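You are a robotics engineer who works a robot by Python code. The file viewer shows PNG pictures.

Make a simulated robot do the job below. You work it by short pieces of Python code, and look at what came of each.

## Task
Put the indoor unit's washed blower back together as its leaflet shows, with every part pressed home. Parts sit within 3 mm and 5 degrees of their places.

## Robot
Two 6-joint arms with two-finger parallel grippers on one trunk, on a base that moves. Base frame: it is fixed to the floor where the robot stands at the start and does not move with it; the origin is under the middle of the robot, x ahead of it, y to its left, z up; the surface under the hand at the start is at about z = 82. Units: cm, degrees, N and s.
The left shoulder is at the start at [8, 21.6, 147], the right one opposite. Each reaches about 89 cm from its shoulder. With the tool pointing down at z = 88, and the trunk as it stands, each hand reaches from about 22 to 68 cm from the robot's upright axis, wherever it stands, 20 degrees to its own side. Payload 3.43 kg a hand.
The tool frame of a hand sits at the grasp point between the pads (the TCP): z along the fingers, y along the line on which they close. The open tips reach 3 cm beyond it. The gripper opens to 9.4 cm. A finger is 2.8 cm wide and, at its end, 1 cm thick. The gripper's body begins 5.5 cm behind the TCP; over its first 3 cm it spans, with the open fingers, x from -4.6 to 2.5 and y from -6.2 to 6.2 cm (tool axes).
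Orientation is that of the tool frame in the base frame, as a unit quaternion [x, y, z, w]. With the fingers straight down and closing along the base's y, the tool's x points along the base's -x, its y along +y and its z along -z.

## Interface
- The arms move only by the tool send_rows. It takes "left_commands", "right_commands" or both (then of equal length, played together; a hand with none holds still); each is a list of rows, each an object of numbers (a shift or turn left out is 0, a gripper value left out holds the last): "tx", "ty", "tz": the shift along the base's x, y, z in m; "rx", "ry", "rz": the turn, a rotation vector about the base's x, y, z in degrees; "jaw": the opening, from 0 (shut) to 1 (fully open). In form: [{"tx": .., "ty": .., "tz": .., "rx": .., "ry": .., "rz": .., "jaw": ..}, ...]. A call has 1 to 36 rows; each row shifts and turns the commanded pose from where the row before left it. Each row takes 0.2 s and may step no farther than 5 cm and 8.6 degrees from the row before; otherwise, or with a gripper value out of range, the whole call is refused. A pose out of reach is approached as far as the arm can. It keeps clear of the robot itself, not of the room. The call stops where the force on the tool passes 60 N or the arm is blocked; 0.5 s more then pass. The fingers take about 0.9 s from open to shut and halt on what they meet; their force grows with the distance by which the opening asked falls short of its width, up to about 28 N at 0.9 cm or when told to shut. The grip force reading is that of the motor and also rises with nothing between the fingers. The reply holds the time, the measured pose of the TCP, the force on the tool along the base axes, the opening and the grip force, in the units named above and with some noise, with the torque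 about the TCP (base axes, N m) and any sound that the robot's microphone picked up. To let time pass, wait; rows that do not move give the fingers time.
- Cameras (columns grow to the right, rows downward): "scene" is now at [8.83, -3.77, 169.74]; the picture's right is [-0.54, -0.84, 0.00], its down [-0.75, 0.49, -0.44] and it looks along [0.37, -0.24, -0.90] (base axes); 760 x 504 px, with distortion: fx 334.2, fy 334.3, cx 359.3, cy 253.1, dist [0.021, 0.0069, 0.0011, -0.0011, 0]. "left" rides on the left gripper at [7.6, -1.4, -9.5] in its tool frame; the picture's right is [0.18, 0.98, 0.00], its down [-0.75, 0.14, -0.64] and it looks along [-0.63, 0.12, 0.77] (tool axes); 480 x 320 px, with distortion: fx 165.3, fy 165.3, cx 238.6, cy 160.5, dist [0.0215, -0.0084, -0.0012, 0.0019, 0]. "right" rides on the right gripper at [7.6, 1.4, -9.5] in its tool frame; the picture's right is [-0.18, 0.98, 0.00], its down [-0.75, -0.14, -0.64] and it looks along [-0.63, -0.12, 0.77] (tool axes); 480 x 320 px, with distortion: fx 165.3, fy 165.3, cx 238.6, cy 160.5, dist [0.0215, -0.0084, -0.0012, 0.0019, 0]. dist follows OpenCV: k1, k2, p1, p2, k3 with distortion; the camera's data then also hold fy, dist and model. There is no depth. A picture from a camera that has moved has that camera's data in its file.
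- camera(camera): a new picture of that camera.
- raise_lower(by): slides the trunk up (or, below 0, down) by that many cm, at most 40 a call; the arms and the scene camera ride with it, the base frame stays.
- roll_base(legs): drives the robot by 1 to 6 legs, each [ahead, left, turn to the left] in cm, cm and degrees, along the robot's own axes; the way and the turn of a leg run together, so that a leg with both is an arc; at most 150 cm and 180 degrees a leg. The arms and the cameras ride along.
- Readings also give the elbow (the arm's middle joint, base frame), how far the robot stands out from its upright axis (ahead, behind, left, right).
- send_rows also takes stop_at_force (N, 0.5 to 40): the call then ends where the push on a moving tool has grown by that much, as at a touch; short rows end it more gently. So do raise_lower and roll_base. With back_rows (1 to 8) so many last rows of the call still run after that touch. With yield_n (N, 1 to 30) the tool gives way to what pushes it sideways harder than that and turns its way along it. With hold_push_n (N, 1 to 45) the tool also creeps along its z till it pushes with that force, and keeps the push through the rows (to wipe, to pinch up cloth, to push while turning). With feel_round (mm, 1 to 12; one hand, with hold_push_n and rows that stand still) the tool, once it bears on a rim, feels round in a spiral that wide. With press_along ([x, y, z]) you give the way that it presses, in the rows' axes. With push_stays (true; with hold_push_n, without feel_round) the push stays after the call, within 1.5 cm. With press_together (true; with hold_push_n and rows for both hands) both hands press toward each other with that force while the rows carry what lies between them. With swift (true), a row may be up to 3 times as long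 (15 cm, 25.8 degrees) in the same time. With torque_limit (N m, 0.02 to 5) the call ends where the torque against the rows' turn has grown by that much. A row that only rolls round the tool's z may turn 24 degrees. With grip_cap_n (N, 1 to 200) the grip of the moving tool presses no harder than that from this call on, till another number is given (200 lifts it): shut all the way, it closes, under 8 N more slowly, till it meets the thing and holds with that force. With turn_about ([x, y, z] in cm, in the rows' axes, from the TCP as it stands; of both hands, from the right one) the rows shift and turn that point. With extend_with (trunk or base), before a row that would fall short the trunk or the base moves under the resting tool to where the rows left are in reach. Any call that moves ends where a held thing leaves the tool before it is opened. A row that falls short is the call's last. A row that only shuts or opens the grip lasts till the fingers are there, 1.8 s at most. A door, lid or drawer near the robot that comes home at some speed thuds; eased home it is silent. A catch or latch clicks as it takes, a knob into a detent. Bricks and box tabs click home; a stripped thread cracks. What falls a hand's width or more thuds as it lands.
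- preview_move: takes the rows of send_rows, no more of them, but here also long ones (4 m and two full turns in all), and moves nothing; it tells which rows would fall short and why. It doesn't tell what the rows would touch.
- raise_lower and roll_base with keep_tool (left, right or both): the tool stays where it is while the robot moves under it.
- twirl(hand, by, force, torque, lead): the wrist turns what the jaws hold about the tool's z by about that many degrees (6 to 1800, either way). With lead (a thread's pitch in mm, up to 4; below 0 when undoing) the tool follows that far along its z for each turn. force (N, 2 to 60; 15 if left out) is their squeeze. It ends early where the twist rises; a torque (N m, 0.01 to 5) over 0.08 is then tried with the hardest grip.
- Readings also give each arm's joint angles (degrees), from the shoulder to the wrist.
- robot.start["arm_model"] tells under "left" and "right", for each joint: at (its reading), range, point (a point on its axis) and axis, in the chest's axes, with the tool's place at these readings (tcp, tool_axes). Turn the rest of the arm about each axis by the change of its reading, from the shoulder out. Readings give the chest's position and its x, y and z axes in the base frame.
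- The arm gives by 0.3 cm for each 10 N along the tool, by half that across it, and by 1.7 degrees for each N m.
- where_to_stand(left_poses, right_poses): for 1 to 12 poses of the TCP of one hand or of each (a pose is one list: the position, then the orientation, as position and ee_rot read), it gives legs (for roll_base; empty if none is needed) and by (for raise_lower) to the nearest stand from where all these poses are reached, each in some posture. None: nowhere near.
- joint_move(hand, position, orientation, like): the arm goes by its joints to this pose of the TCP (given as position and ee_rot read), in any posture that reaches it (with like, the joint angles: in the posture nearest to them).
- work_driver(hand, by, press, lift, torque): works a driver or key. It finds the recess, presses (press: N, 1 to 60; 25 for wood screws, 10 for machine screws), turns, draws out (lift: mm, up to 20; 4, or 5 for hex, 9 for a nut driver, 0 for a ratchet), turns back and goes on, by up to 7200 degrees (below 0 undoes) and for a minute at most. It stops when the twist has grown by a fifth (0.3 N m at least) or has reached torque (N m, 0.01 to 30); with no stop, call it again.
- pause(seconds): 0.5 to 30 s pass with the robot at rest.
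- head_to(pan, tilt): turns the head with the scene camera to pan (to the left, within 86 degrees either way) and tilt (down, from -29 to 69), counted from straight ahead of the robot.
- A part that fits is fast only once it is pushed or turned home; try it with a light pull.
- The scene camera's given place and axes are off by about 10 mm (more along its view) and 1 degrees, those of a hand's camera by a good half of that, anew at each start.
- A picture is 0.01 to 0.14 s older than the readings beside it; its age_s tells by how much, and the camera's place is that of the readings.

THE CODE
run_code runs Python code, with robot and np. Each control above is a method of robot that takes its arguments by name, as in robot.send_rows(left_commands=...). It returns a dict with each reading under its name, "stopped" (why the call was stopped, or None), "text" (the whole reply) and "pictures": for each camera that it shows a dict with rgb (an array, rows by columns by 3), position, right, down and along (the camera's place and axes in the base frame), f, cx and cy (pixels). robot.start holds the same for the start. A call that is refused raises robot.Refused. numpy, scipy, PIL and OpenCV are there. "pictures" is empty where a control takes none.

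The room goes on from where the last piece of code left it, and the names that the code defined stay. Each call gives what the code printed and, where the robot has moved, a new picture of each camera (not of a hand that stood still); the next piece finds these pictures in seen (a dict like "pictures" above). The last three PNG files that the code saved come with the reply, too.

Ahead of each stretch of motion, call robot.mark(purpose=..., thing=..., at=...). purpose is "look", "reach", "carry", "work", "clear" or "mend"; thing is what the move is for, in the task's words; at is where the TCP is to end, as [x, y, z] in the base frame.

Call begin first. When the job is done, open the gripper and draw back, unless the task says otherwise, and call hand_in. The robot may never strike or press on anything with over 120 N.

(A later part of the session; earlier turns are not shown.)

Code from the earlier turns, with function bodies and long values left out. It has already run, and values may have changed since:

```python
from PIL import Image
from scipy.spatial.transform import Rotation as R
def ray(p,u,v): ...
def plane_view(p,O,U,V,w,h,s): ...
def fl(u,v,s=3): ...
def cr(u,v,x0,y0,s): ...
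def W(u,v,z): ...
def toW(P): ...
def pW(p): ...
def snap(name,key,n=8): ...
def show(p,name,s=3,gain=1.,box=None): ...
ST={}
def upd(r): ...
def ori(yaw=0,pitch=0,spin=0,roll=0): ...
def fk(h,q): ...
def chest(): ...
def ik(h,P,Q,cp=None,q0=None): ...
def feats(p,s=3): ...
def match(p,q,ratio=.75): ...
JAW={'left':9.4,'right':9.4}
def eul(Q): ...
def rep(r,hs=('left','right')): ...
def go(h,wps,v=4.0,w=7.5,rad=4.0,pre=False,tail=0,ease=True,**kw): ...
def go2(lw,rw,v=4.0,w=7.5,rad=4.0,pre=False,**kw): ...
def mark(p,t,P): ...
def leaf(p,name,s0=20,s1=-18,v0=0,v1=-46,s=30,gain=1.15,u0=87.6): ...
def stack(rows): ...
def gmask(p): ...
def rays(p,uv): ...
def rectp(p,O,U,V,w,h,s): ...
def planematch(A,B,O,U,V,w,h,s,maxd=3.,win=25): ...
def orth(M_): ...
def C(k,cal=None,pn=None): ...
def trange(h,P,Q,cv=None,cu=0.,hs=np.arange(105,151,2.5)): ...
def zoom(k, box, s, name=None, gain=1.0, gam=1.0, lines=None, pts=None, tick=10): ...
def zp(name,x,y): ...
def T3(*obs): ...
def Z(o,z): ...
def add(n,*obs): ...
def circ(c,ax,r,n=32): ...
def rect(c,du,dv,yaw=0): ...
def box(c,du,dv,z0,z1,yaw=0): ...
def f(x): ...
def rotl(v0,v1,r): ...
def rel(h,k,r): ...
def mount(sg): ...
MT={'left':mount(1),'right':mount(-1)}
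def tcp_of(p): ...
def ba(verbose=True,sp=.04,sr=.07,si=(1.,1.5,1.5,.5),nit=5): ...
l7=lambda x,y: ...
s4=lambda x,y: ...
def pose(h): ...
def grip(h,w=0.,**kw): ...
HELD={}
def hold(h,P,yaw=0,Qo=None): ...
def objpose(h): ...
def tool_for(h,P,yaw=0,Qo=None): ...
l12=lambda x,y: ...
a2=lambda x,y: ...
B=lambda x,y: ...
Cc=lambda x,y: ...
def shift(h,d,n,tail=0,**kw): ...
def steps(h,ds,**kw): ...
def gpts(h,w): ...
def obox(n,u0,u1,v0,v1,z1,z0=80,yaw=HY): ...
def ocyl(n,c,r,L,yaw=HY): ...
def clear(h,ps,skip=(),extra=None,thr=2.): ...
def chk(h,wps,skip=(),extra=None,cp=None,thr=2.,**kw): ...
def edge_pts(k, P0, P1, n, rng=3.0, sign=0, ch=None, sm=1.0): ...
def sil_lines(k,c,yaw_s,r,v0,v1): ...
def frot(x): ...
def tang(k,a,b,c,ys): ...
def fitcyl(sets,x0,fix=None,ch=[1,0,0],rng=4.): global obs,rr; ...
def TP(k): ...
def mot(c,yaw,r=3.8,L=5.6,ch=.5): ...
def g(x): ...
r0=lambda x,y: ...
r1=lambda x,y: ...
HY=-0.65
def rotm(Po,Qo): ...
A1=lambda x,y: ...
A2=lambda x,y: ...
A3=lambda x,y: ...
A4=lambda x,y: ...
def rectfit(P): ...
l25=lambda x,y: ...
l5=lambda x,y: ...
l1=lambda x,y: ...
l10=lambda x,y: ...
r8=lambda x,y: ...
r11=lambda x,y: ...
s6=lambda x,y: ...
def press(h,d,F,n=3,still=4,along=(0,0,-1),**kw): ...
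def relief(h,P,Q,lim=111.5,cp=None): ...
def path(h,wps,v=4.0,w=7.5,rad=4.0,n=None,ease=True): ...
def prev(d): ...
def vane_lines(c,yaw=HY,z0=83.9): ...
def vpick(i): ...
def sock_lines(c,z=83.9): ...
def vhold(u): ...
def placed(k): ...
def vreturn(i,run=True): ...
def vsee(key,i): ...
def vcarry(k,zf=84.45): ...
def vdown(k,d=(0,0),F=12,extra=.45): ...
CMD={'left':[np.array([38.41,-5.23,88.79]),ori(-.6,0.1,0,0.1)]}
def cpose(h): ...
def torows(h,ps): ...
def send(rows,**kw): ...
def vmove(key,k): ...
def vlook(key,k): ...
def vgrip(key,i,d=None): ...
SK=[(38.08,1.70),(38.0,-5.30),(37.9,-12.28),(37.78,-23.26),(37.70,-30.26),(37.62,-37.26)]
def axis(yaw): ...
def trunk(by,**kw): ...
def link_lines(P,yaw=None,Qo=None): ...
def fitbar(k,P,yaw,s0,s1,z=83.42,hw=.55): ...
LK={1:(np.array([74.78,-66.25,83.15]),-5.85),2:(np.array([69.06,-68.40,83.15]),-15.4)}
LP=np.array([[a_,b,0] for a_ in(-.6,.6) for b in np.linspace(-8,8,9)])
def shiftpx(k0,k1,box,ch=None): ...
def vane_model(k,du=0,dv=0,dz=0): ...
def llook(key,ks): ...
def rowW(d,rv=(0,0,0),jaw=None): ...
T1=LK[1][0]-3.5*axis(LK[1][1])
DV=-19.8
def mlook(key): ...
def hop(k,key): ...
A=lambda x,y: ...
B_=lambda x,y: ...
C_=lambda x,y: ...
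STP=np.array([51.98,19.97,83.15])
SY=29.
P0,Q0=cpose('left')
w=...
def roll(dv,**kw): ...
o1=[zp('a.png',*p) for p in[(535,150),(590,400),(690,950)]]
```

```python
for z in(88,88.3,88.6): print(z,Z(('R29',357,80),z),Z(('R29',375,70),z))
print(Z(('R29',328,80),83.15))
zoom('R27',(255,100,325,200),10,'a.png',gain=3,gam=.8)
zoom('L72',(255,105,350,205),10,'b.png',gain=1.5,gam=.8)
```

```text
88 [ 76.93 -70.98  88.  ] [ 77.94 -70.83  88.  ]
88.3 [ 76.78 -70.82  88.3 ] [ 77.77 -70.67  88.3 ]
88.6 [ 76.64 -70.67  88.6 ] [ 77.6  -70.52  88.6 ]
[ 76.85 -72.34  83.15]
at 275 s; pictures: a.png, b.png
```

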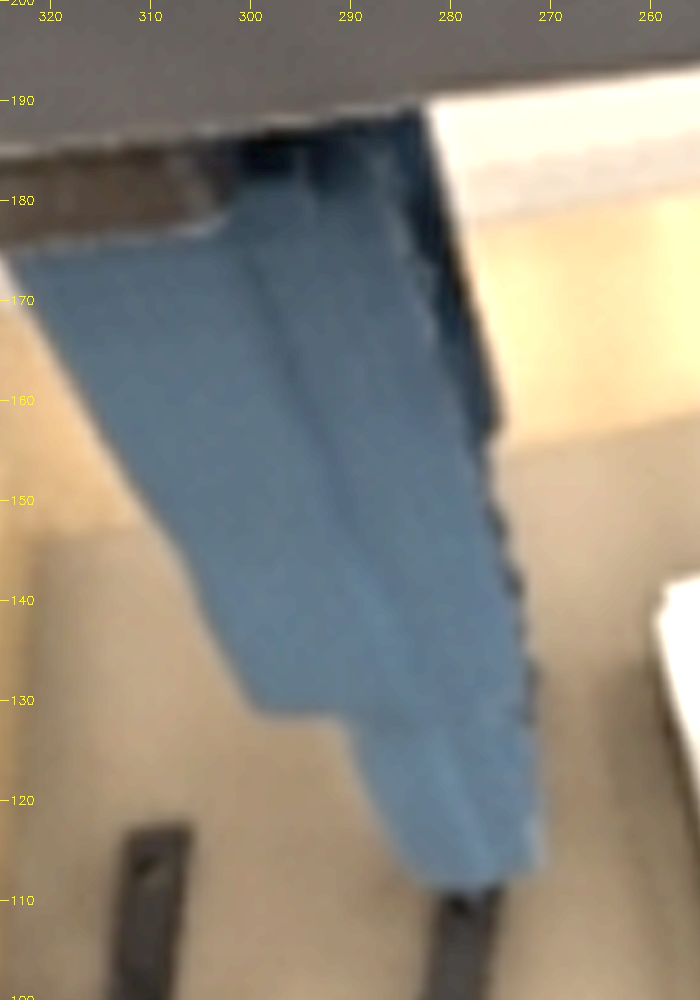

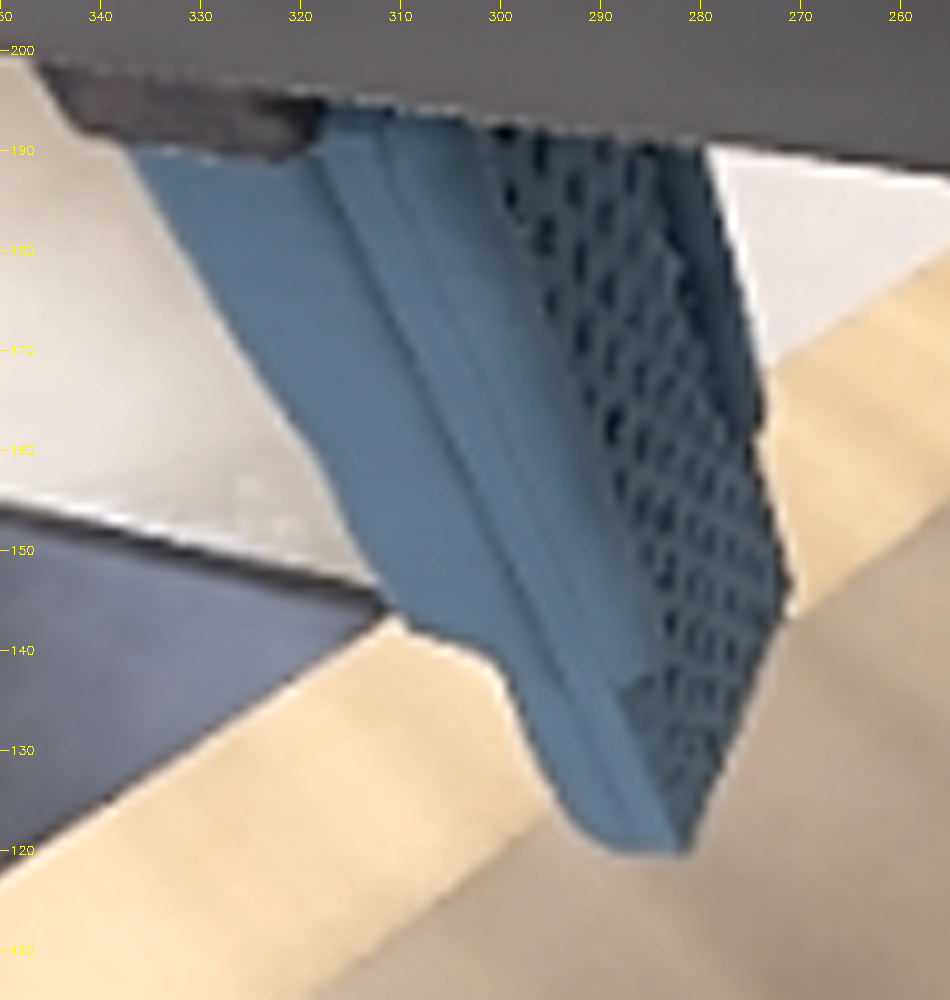

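```python
def onx(k,u,v,x=1.35):
    o,d=ray(C(TP(k)),u,v); return (o+d*(x-o[0])/d[0]).round(2)
for p in[(540,868),(405,860),(343,718),(255,712),(185,565),(100,420),(5,255)]: print(onx(*zp('a.png',*p)))
print()
for p in[(688,852),(570,820),(497,665),(395,620),(312,450),(128,148)]: print(onx(*zp('b.png',*p)))
```

```text
[1.35 2.65 2.98]
[1.35 3.6  2.43]
[1.35 3.57 0.25]
[ 1.35  4.07 -0.  ]
[ 1.35  4.02 -1.68]
[ 1.35  4.04 -3.01]
[ 1.35  4.06 -4.22]

[1.35 2.83 2.96]
[1.35 3.8  2.76]
[1.35 3.73 0.42]
[1.35 4.37 0.04]
[ 1.35  4.26 -1.83]
[ 1.35  4.32 -4.18]
at 275 s; pictures: none, as the robot has not moved
```

```python
def gpts(h,w):
    P=[]
    for s in(1,-1):
        for z in list(np.arange(3,-5.6,-.45))+[0.2]:
            th=.8 if z>2.9 else 1.05 if z>.25 else 1.55
            for x in(-1.4,-.5,.5,1.4):
                for y in(w/2,w/2+th/2,w/2+th): P.append((x,s*y,z))
    nf=len(P)
    for z in(-5.5,-7,-8.5,-11,-14):
        for x in np.linspace(-4.6,2.5,6):
            for y in np.linspace(-6.2,6.2,9): P.append((x,y,z))
    t,q=MT[h]
    for a in(-2.3,0,2.3):
        for b in(-2.3,0,2.3):
            for c in(0.3,-2.6): P.append(tuple(t+q.apply([a,b,c])))
    return np.array(P),nf
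obox('riser',76.65,78.0,-170,30,88.6)
trunk(-9.)
QL1=R.from_euler('z',LK[1][1],degrees=True)*R.from_euler('y',-10,degrees=True)*ori(-90); zt=QL1.apply([0,0,1]); print(zt)
n1=R.from_euler('z',LK[1][1],degrees=True).apply([1,0,0])
tip=LK[1][0]-3.5*axis(LK[1][1])-.2*n1; tip[2]=83.64; T1=tip-3*zt; print(T1)
rw=[(T1-2.2*zt,QL1,1.8)]; lw=[(STP+[0,0,7.6],ori(SY),5.4)]
chk('right',rw+[(T1,QL1,1.8)],v=1.5); chk('left',lw,v=1.5)
go2(lw,rw,v=(1.8,1.6))
snap('right','R37');snap('left','L73')
def stp_lines(P,yaw): return box(P,2.7,2.7,P[2],P[2]+.62,yaw)+[circ(np.array(P)+[0,0,2.7],[0,0,1],1.3)]
zoom('R37',(190,0,310,160),7,'a.png',gain=2.4,gam=.8,lines=link_lines(*LK[1])+[[(76.7,-62,83.15),(76.55,-76,83.15)],[(76.7,-62,88.6),(76.55,-76,88.6)]])
zoom('L73',(195,70,305,170),9,'b.png',gain=1.2,lines=stp_lines(STP,SY))
```

```text
t 276.5 stopped: None
  left [51.74 20.26 97.22] ypr [28.5  5.4  1.3] F [-0.3  0.4  0.3] M [-0.02  0.01  0.  ] w 5.4 gf 0.0 q [42.8, 35.0, 0.0, 84.2, 0.1, -113.6, -13.6]
  right [ 74.35 -69.55  95.36] ypr [-95.5   0.   -0.4] F [-0.7  0.3 -0.5] M [ 0.01  0.01 -0.04] w 2.2 gf 0.0 q [7.9, 57.5, 0.0, 38.2, 0.0, -96.0, 87.3]
chest [  2.87 -38.52 132.94]
[ 0.17274384 -0.017699   -0.98480775]
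[ 73.70607445 -69.65829062  86.59442326]
right 7 rows; short: [] end q [  8.4  45.3   0.   45.3   0.5 -80.7  87. ] clear {'riser': (0.38, 6, 'finger'), 'table': (0.19, 6, 'finger')}
left 6 rows; short: [] end q [  42.4   34.9    0.    72.3   -0.  -107.3  -13. ] clear {'stepper': (1.87, 5, 'finger')}
  meas-cmd left [ 0.1  -0.1  -0.16] [ 0.  -0.2  0.1]
  meas-cmd right [ 0.04 -0.1   0.17] [ 0.1  0.  -0.1]
t 279.3 stopped: None
  left [52.08 19.87 90.59] ypr [29.1  0.2 -0.1] F [-0.   0.6 -0.1] M [-0.04 -0.01 -0.01] w 5.4 gf 0.1 q [42.4, 35.0, 0.0, 72.0, 0.2, -106.8, -12.8]
  right [ 73.37 -69.71  88.93] ypr [-95.9  -0.1  10. ] F [-0.3 -0.9 -0.2] M [-0.01  0.03  0.01] w 1.82 gf 0.1 q [8.4, 44.0, 0.0, 52.2, 0.5, -86.3, 87.3]
  >> left joints allow a turn about the tool's z of: [160.0, -180.0]
  >> right joints allow a turn about the tool's z of: [80.0, -260.0]
at 279 s; pictures: scene, right, left, a.png, b.png
```

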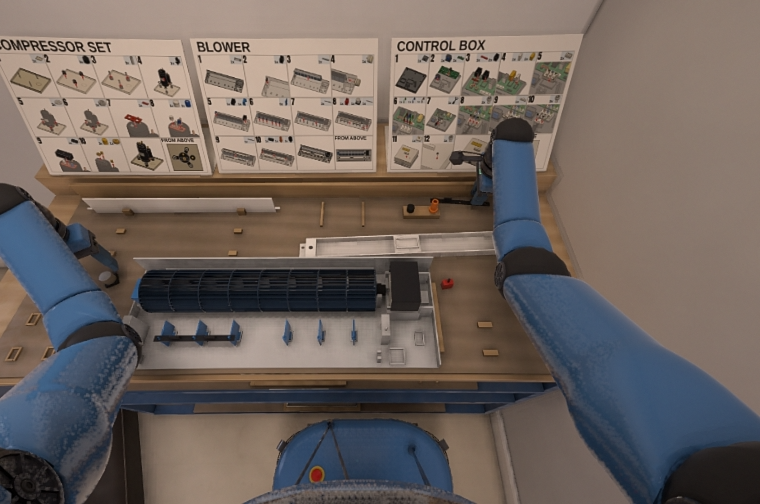

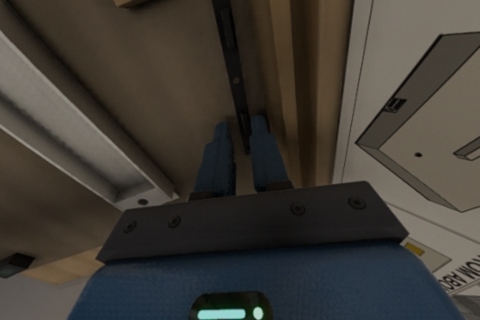

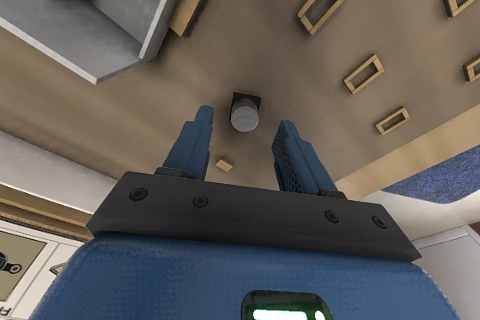

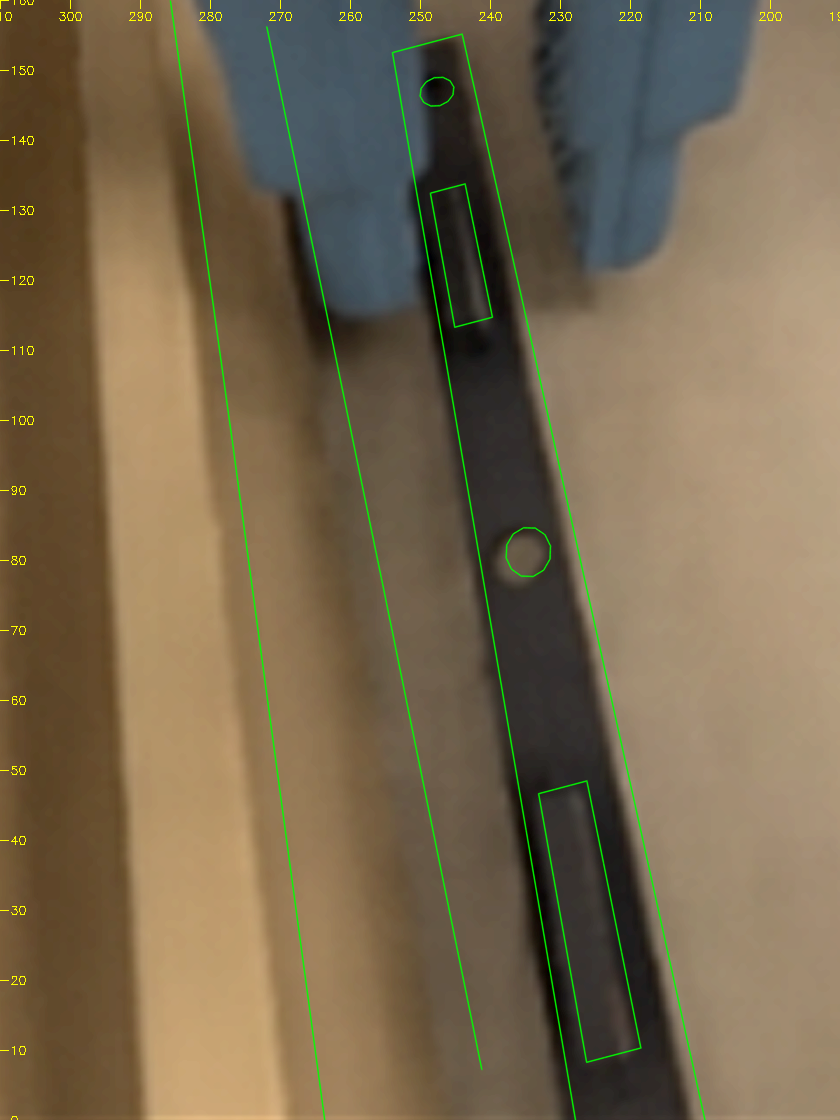

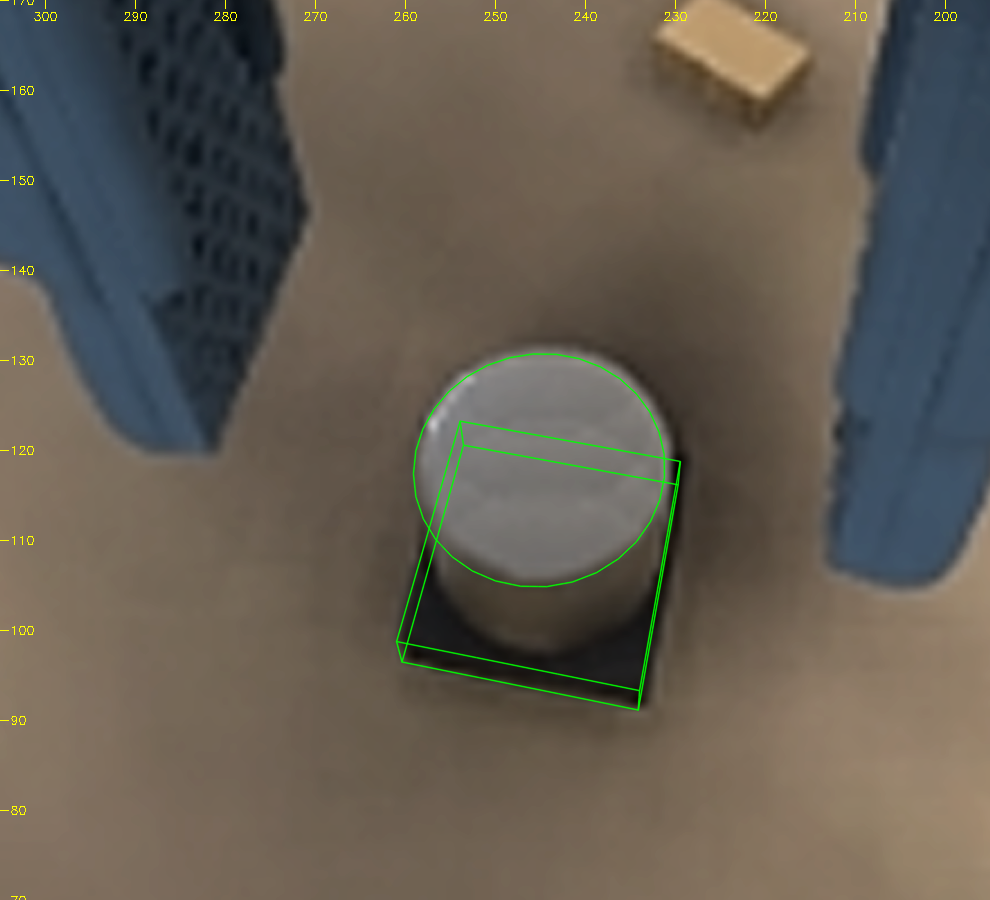

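```python
T1=T1+[.08,0,-.03]; CMD['right'][0]+=[.02,-.05,.1]
mark('reach','link bar',T1)
go('right',[(T1,QL1,1.8)],v=.6,stop_at_force=5)
snap('right','R38'); zoom('R38',(205,70,285,170),9,'a.png',gain=2.6,gam=.8)
P,Q=pose('right'); print('tip',(P+Q.apply([0,0,3])).round(2))
```

```text
meas-cmd right [0.06 0.15 0.04] [ 0.   0.  -0.1]
t 280.9 stopped: None
  right [ 73.85 -69.51  86.61] ypr [-95.9  -0.   10. ] F [ 0.2  0.2 -0.4] M [ 0.01 -0.01 -0.02] w 1.82 gf 0.1 q [8.2, 45.6, 0.0, 45.1, 0.5, -80.7, 87.3]
  >> right joints allow a turn about the tool's z of: [80.0, -260.0]
tip [ 74.36 -69.56  83.65]
at 281 s; pictures: scene, right, a.png
```

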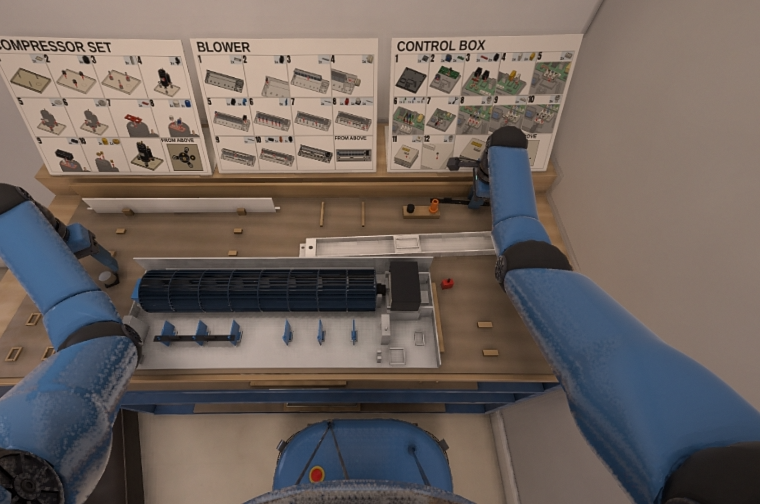

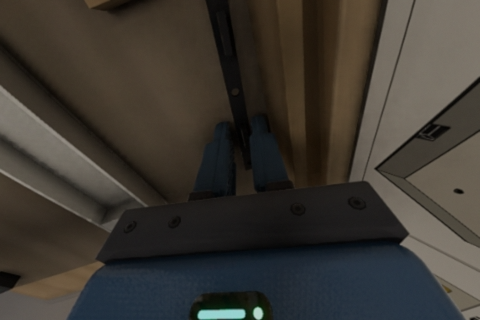

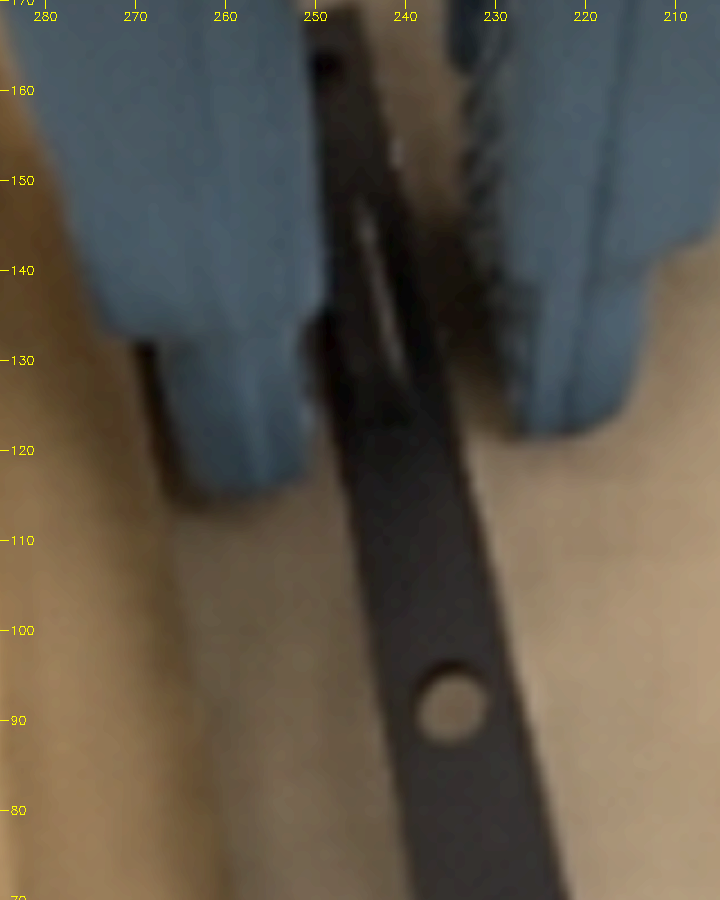

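```python
grip('right',0); snap('right','R39')
a=zoom('R39',(195,0,285,150),7,None,gain=2.6,gam=.8); b=zoom('R31',(195,0,285,150),7,None,gain=2.6,gam=.8)
Image.fromarray(stack([[a,b]])).save('a.png')
STP=np.array([52.06,19.93,83.15]); T=STP+[0,0,4.3]
mark('reach','stepper motor',T)
go('left',[(T,ori(SY),4.2)],v=1.1)
snap('left','L74'); zoom('L74',(200,85,295,175),10,'b.png',gain=1.2,lines=stp_lines(STP,SY))
```

```text
meas-cmd right [0.04 0.13 0.08] [ 0.   0.1 -0.1]
t 281.7 stopped: None
  right [ 73.82 -69.52  86.65] ypr [-95.9  -0.    9.9] F [-1.  -0.4  0.1] M [ 0.04 -0.02 -0.01] w 0.28 gf 27.9 q [8.2, 45.5, 0.0, 45.3, 0.5, -80.8, 87.3]
  >> right joints allow a turn about the tool's z of: [80.0, -260.0]
  meas-cmd left [-0.06  0.04 -0.2 ] [-0.1 -0.1  0.1]
t 282.8 stopped: None
  left [52.   19.97 87.25] ypr [29.1  0.  -0.2] F [ 0.2 -0.4 -0.3] M [-0.03 -0.03  0.02] w 4.19 gf 0.0 q [42.4, 34.2, 0.0, 67.5, 0.1, -101.6, -12.9]
  >> left joints allow a turn about the tool's z of: [160.0, -180.0]
at 283 s; pictures: scene, right, left, a.png, b.png
```

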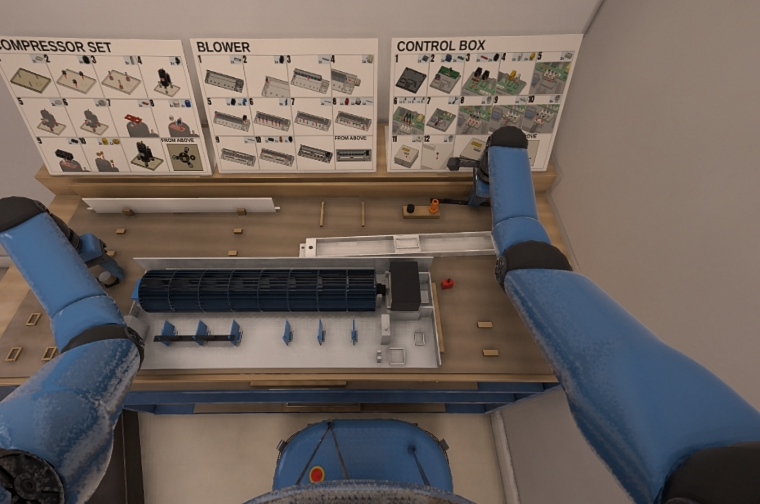

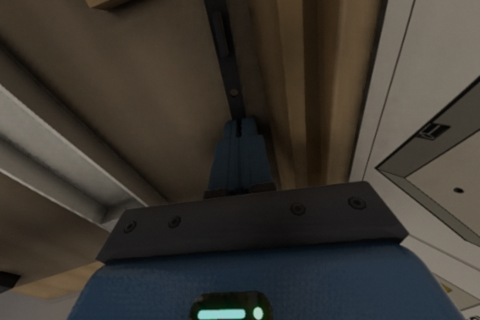

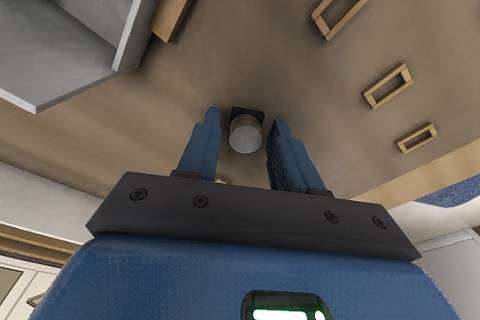

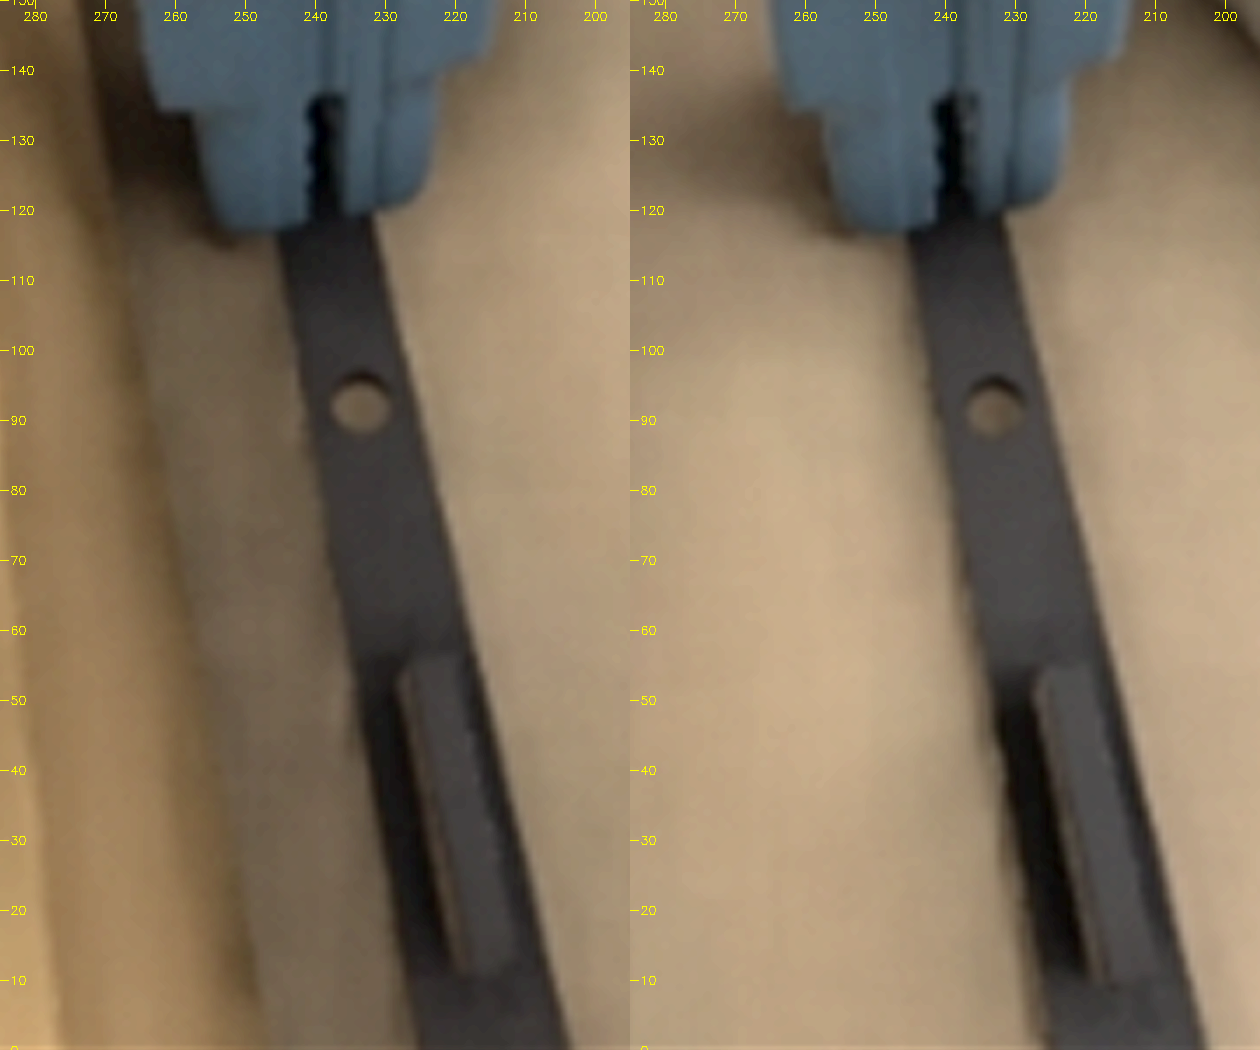

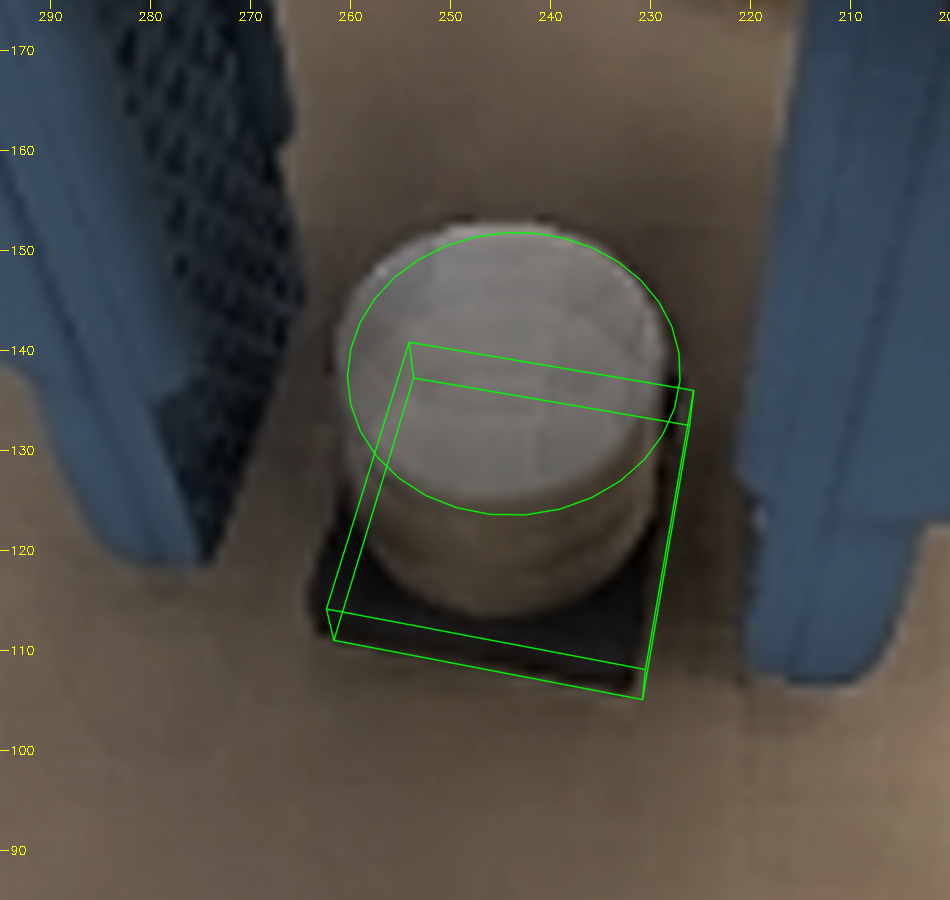

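```python
HELD['right']=(np.array([3.49,.04,3.38]),R.from_euler('ZYX',[90.1,-.09,179.87],degrees=True))
grip('left',0); snap('left','L75')
zoom('L75',(215,95,280,160),15,'b.png',gain=1.8,gam=.8)
mark('carry','link bar',(36.05,-33.75,91.3))
trunk(9.5)
snap('right','R40');snap('left','L76');snap('scene','S34')
zoom('L76',(215,95,280,160),15,'c.png',gain=1.8,gam=.8)
PINS=[np.array([s[0]-1.6,s[1]+.018]) for s in SK]; print(PINS)
T,Qt=tool_for('right',(PINS[4][0]+.05,PINS[4][1]+.03,89.3),HY); print(T,eul(Qt))
w=[(np.array([64,-62,100.5]),ori(-94),None),(np.array([42,-42,100.3]),Qt,None),(np.array([T[0],T[1]-.5,97.5]),Qt,None),(T+[0,0,2.],Qt,None),(T,Qt,None)]
chk('right',w,extra=LP,v=[3.5,4,3.5,2.5,1.3],rad=4,thr=4); go('right',w,v=[3.5,4,3.5,2.5,1.3],rad=4,pre=True)
```

```text
meas-cmd left [-0.05  0.06 -0.16] [-0.1 -0.1  0.1]
t 284.0 stopped: None
  left [52.01 19.99 87.29] ypr [29.1  0.  -0.2] F [0.1 0.4 1.6] M [ 0.03  0.01 -0.03] w 2.46 gf 28.0 q [42.4, 34.3, 0.0, 67.3, 0.1, -101.6, -12.9]
  >> left joints allow a turn about the tool's z of: [160.0, -180.0]
t 285.8 stopped: None
  left [52.11 19.91 96.53] ypr [29.1 -0.  -0.1] F [-1.2 -0.1 -1.1] M [-0.   -0.04 -0.02] w 2.46 gf 27.9 q [42.4, 34.3, 0.0, 67.3, 0.1, -101.5, -12.8]
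  right [ 73.75 -69.59  96.1 ] ypr [-95.8  -0.1   9.9] F [0.2 0.4 0.4] M [0.01 0.   0.01] w 0.28 gf 27.6 q [8.2, 45.3, 0.0, 45.6, 0.5, -81.0, 87.3]
  meas-cmd left [ 0.05 -0.02 -0.42]
  meas-cmd right [-0.04  0.07  0.03]
chest [  2.94 -38.59 142.33]
[array([36.48 ,  1.718]), array([36.4  , -5.282]), array([ 36.3  , -12.262]), array([ 36.07 , -23.182]), array([ 36.1  , -30.202]), array([ 36.   , -37.252])]
[ 36.07110496 -33.66905437  92.67201517] [-90.5  -0.1   0.1]
right 18 rows; short: [] end q [ -46.7    2.7    0.   106.4    0.  -108.9  136.9] clear {'cover': (2.96, 12, 'held'), 'rotor': (3.7, 10, 'held'), 'motor': (3.97, 10, 'held'), 'p4': (0.55, 17, 'held'), 'p5': (0.75, 17, 'held'), 'p3': (0.76, 17, 'held')}
18 every row is in reach
at 286 s; pictures: scene, right, left, b.png, c.png
```

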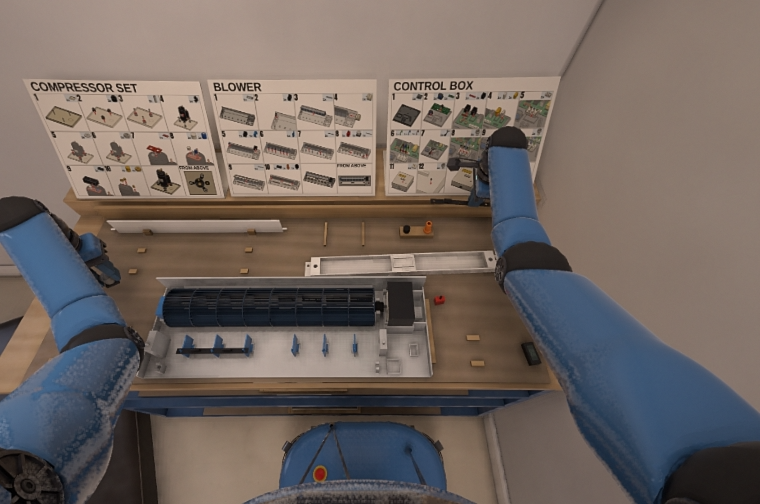

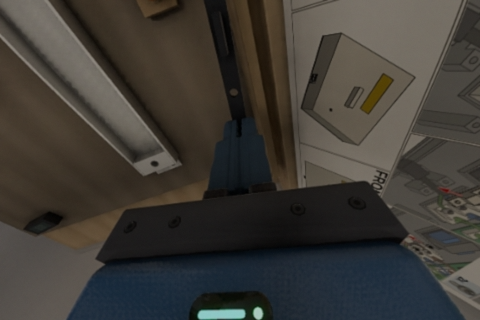

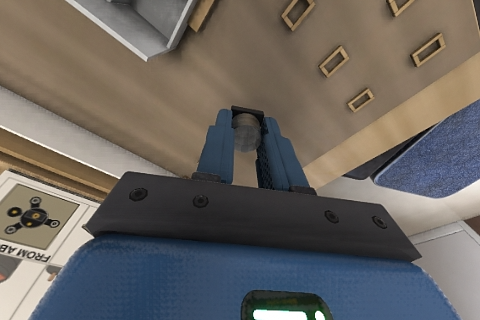

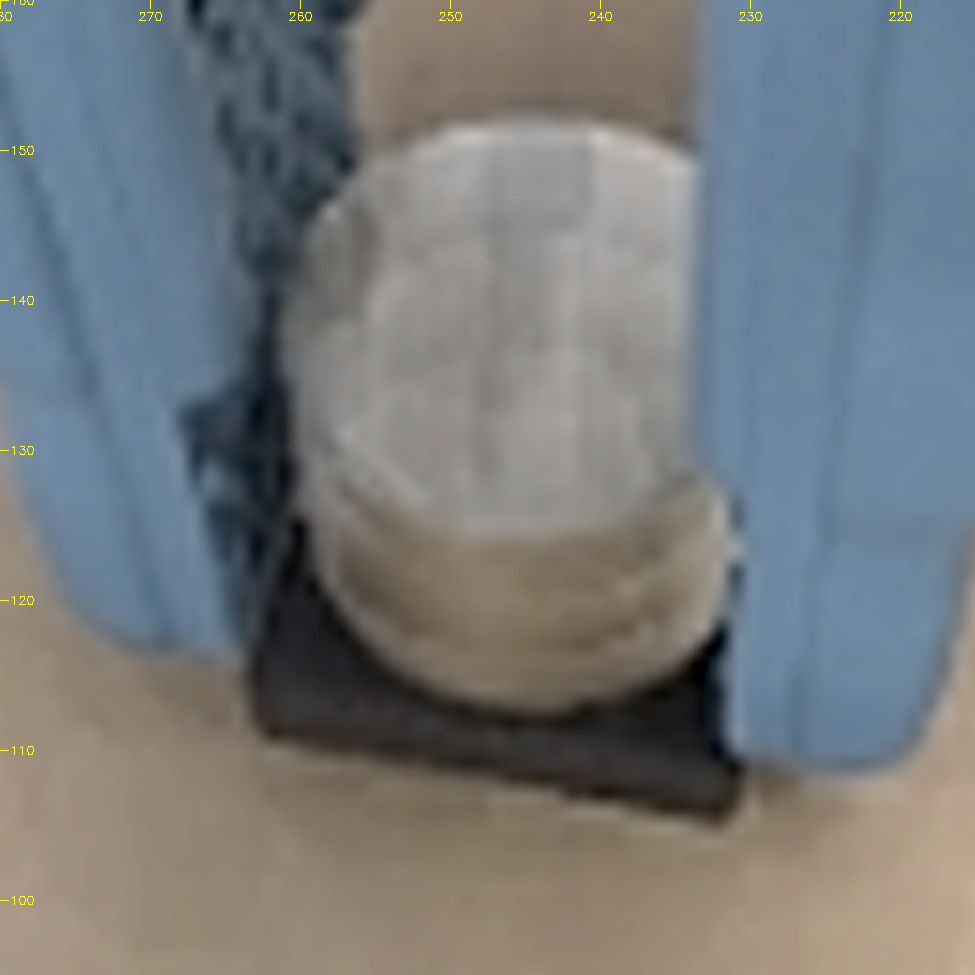

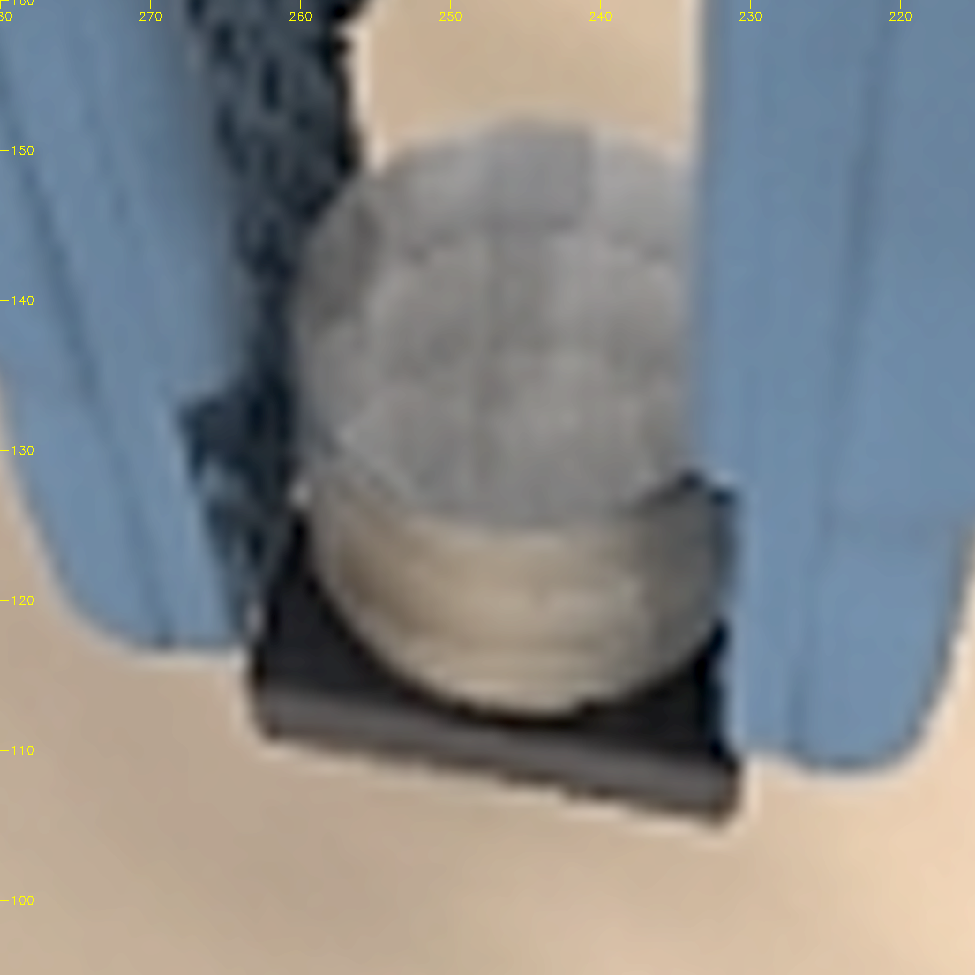

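```python
T=T+[0,0,.1]; w[-1]=(T,Qt,None)
go('right',w,v=[3.5,4,3.5,2.5,1.3],rad=4,tail=1)
llook('R41',(3,4,5)); snap('scene','S35'); zoom('S35',(280,315,370,375),14,'c.png')
```

```text
meas-cmd right [-0.    0.1   0.04] [-0.   0.1 -0. ]
t 289.8 stopped: None
  right [ 36.07 -33.57  92.81] ypr [-90.6  -0.1   0. ] F [ 0.7 -0.1 -0.1] M [ 0.02 -0.05 -0.03] w 0.28 gf 27.7 q [-46.8, 3.0, 0.0, 106.3, 0.1, -109.2, 137.1]
  >> right joints allow a turn about the tool's z of: [30.0, -310.0]
link [ 36.14 -30.07  89.43] [-0.67  0.08 -0.04]
at 290 s; pictures: scene, right, a.png, b.png, c.png
```

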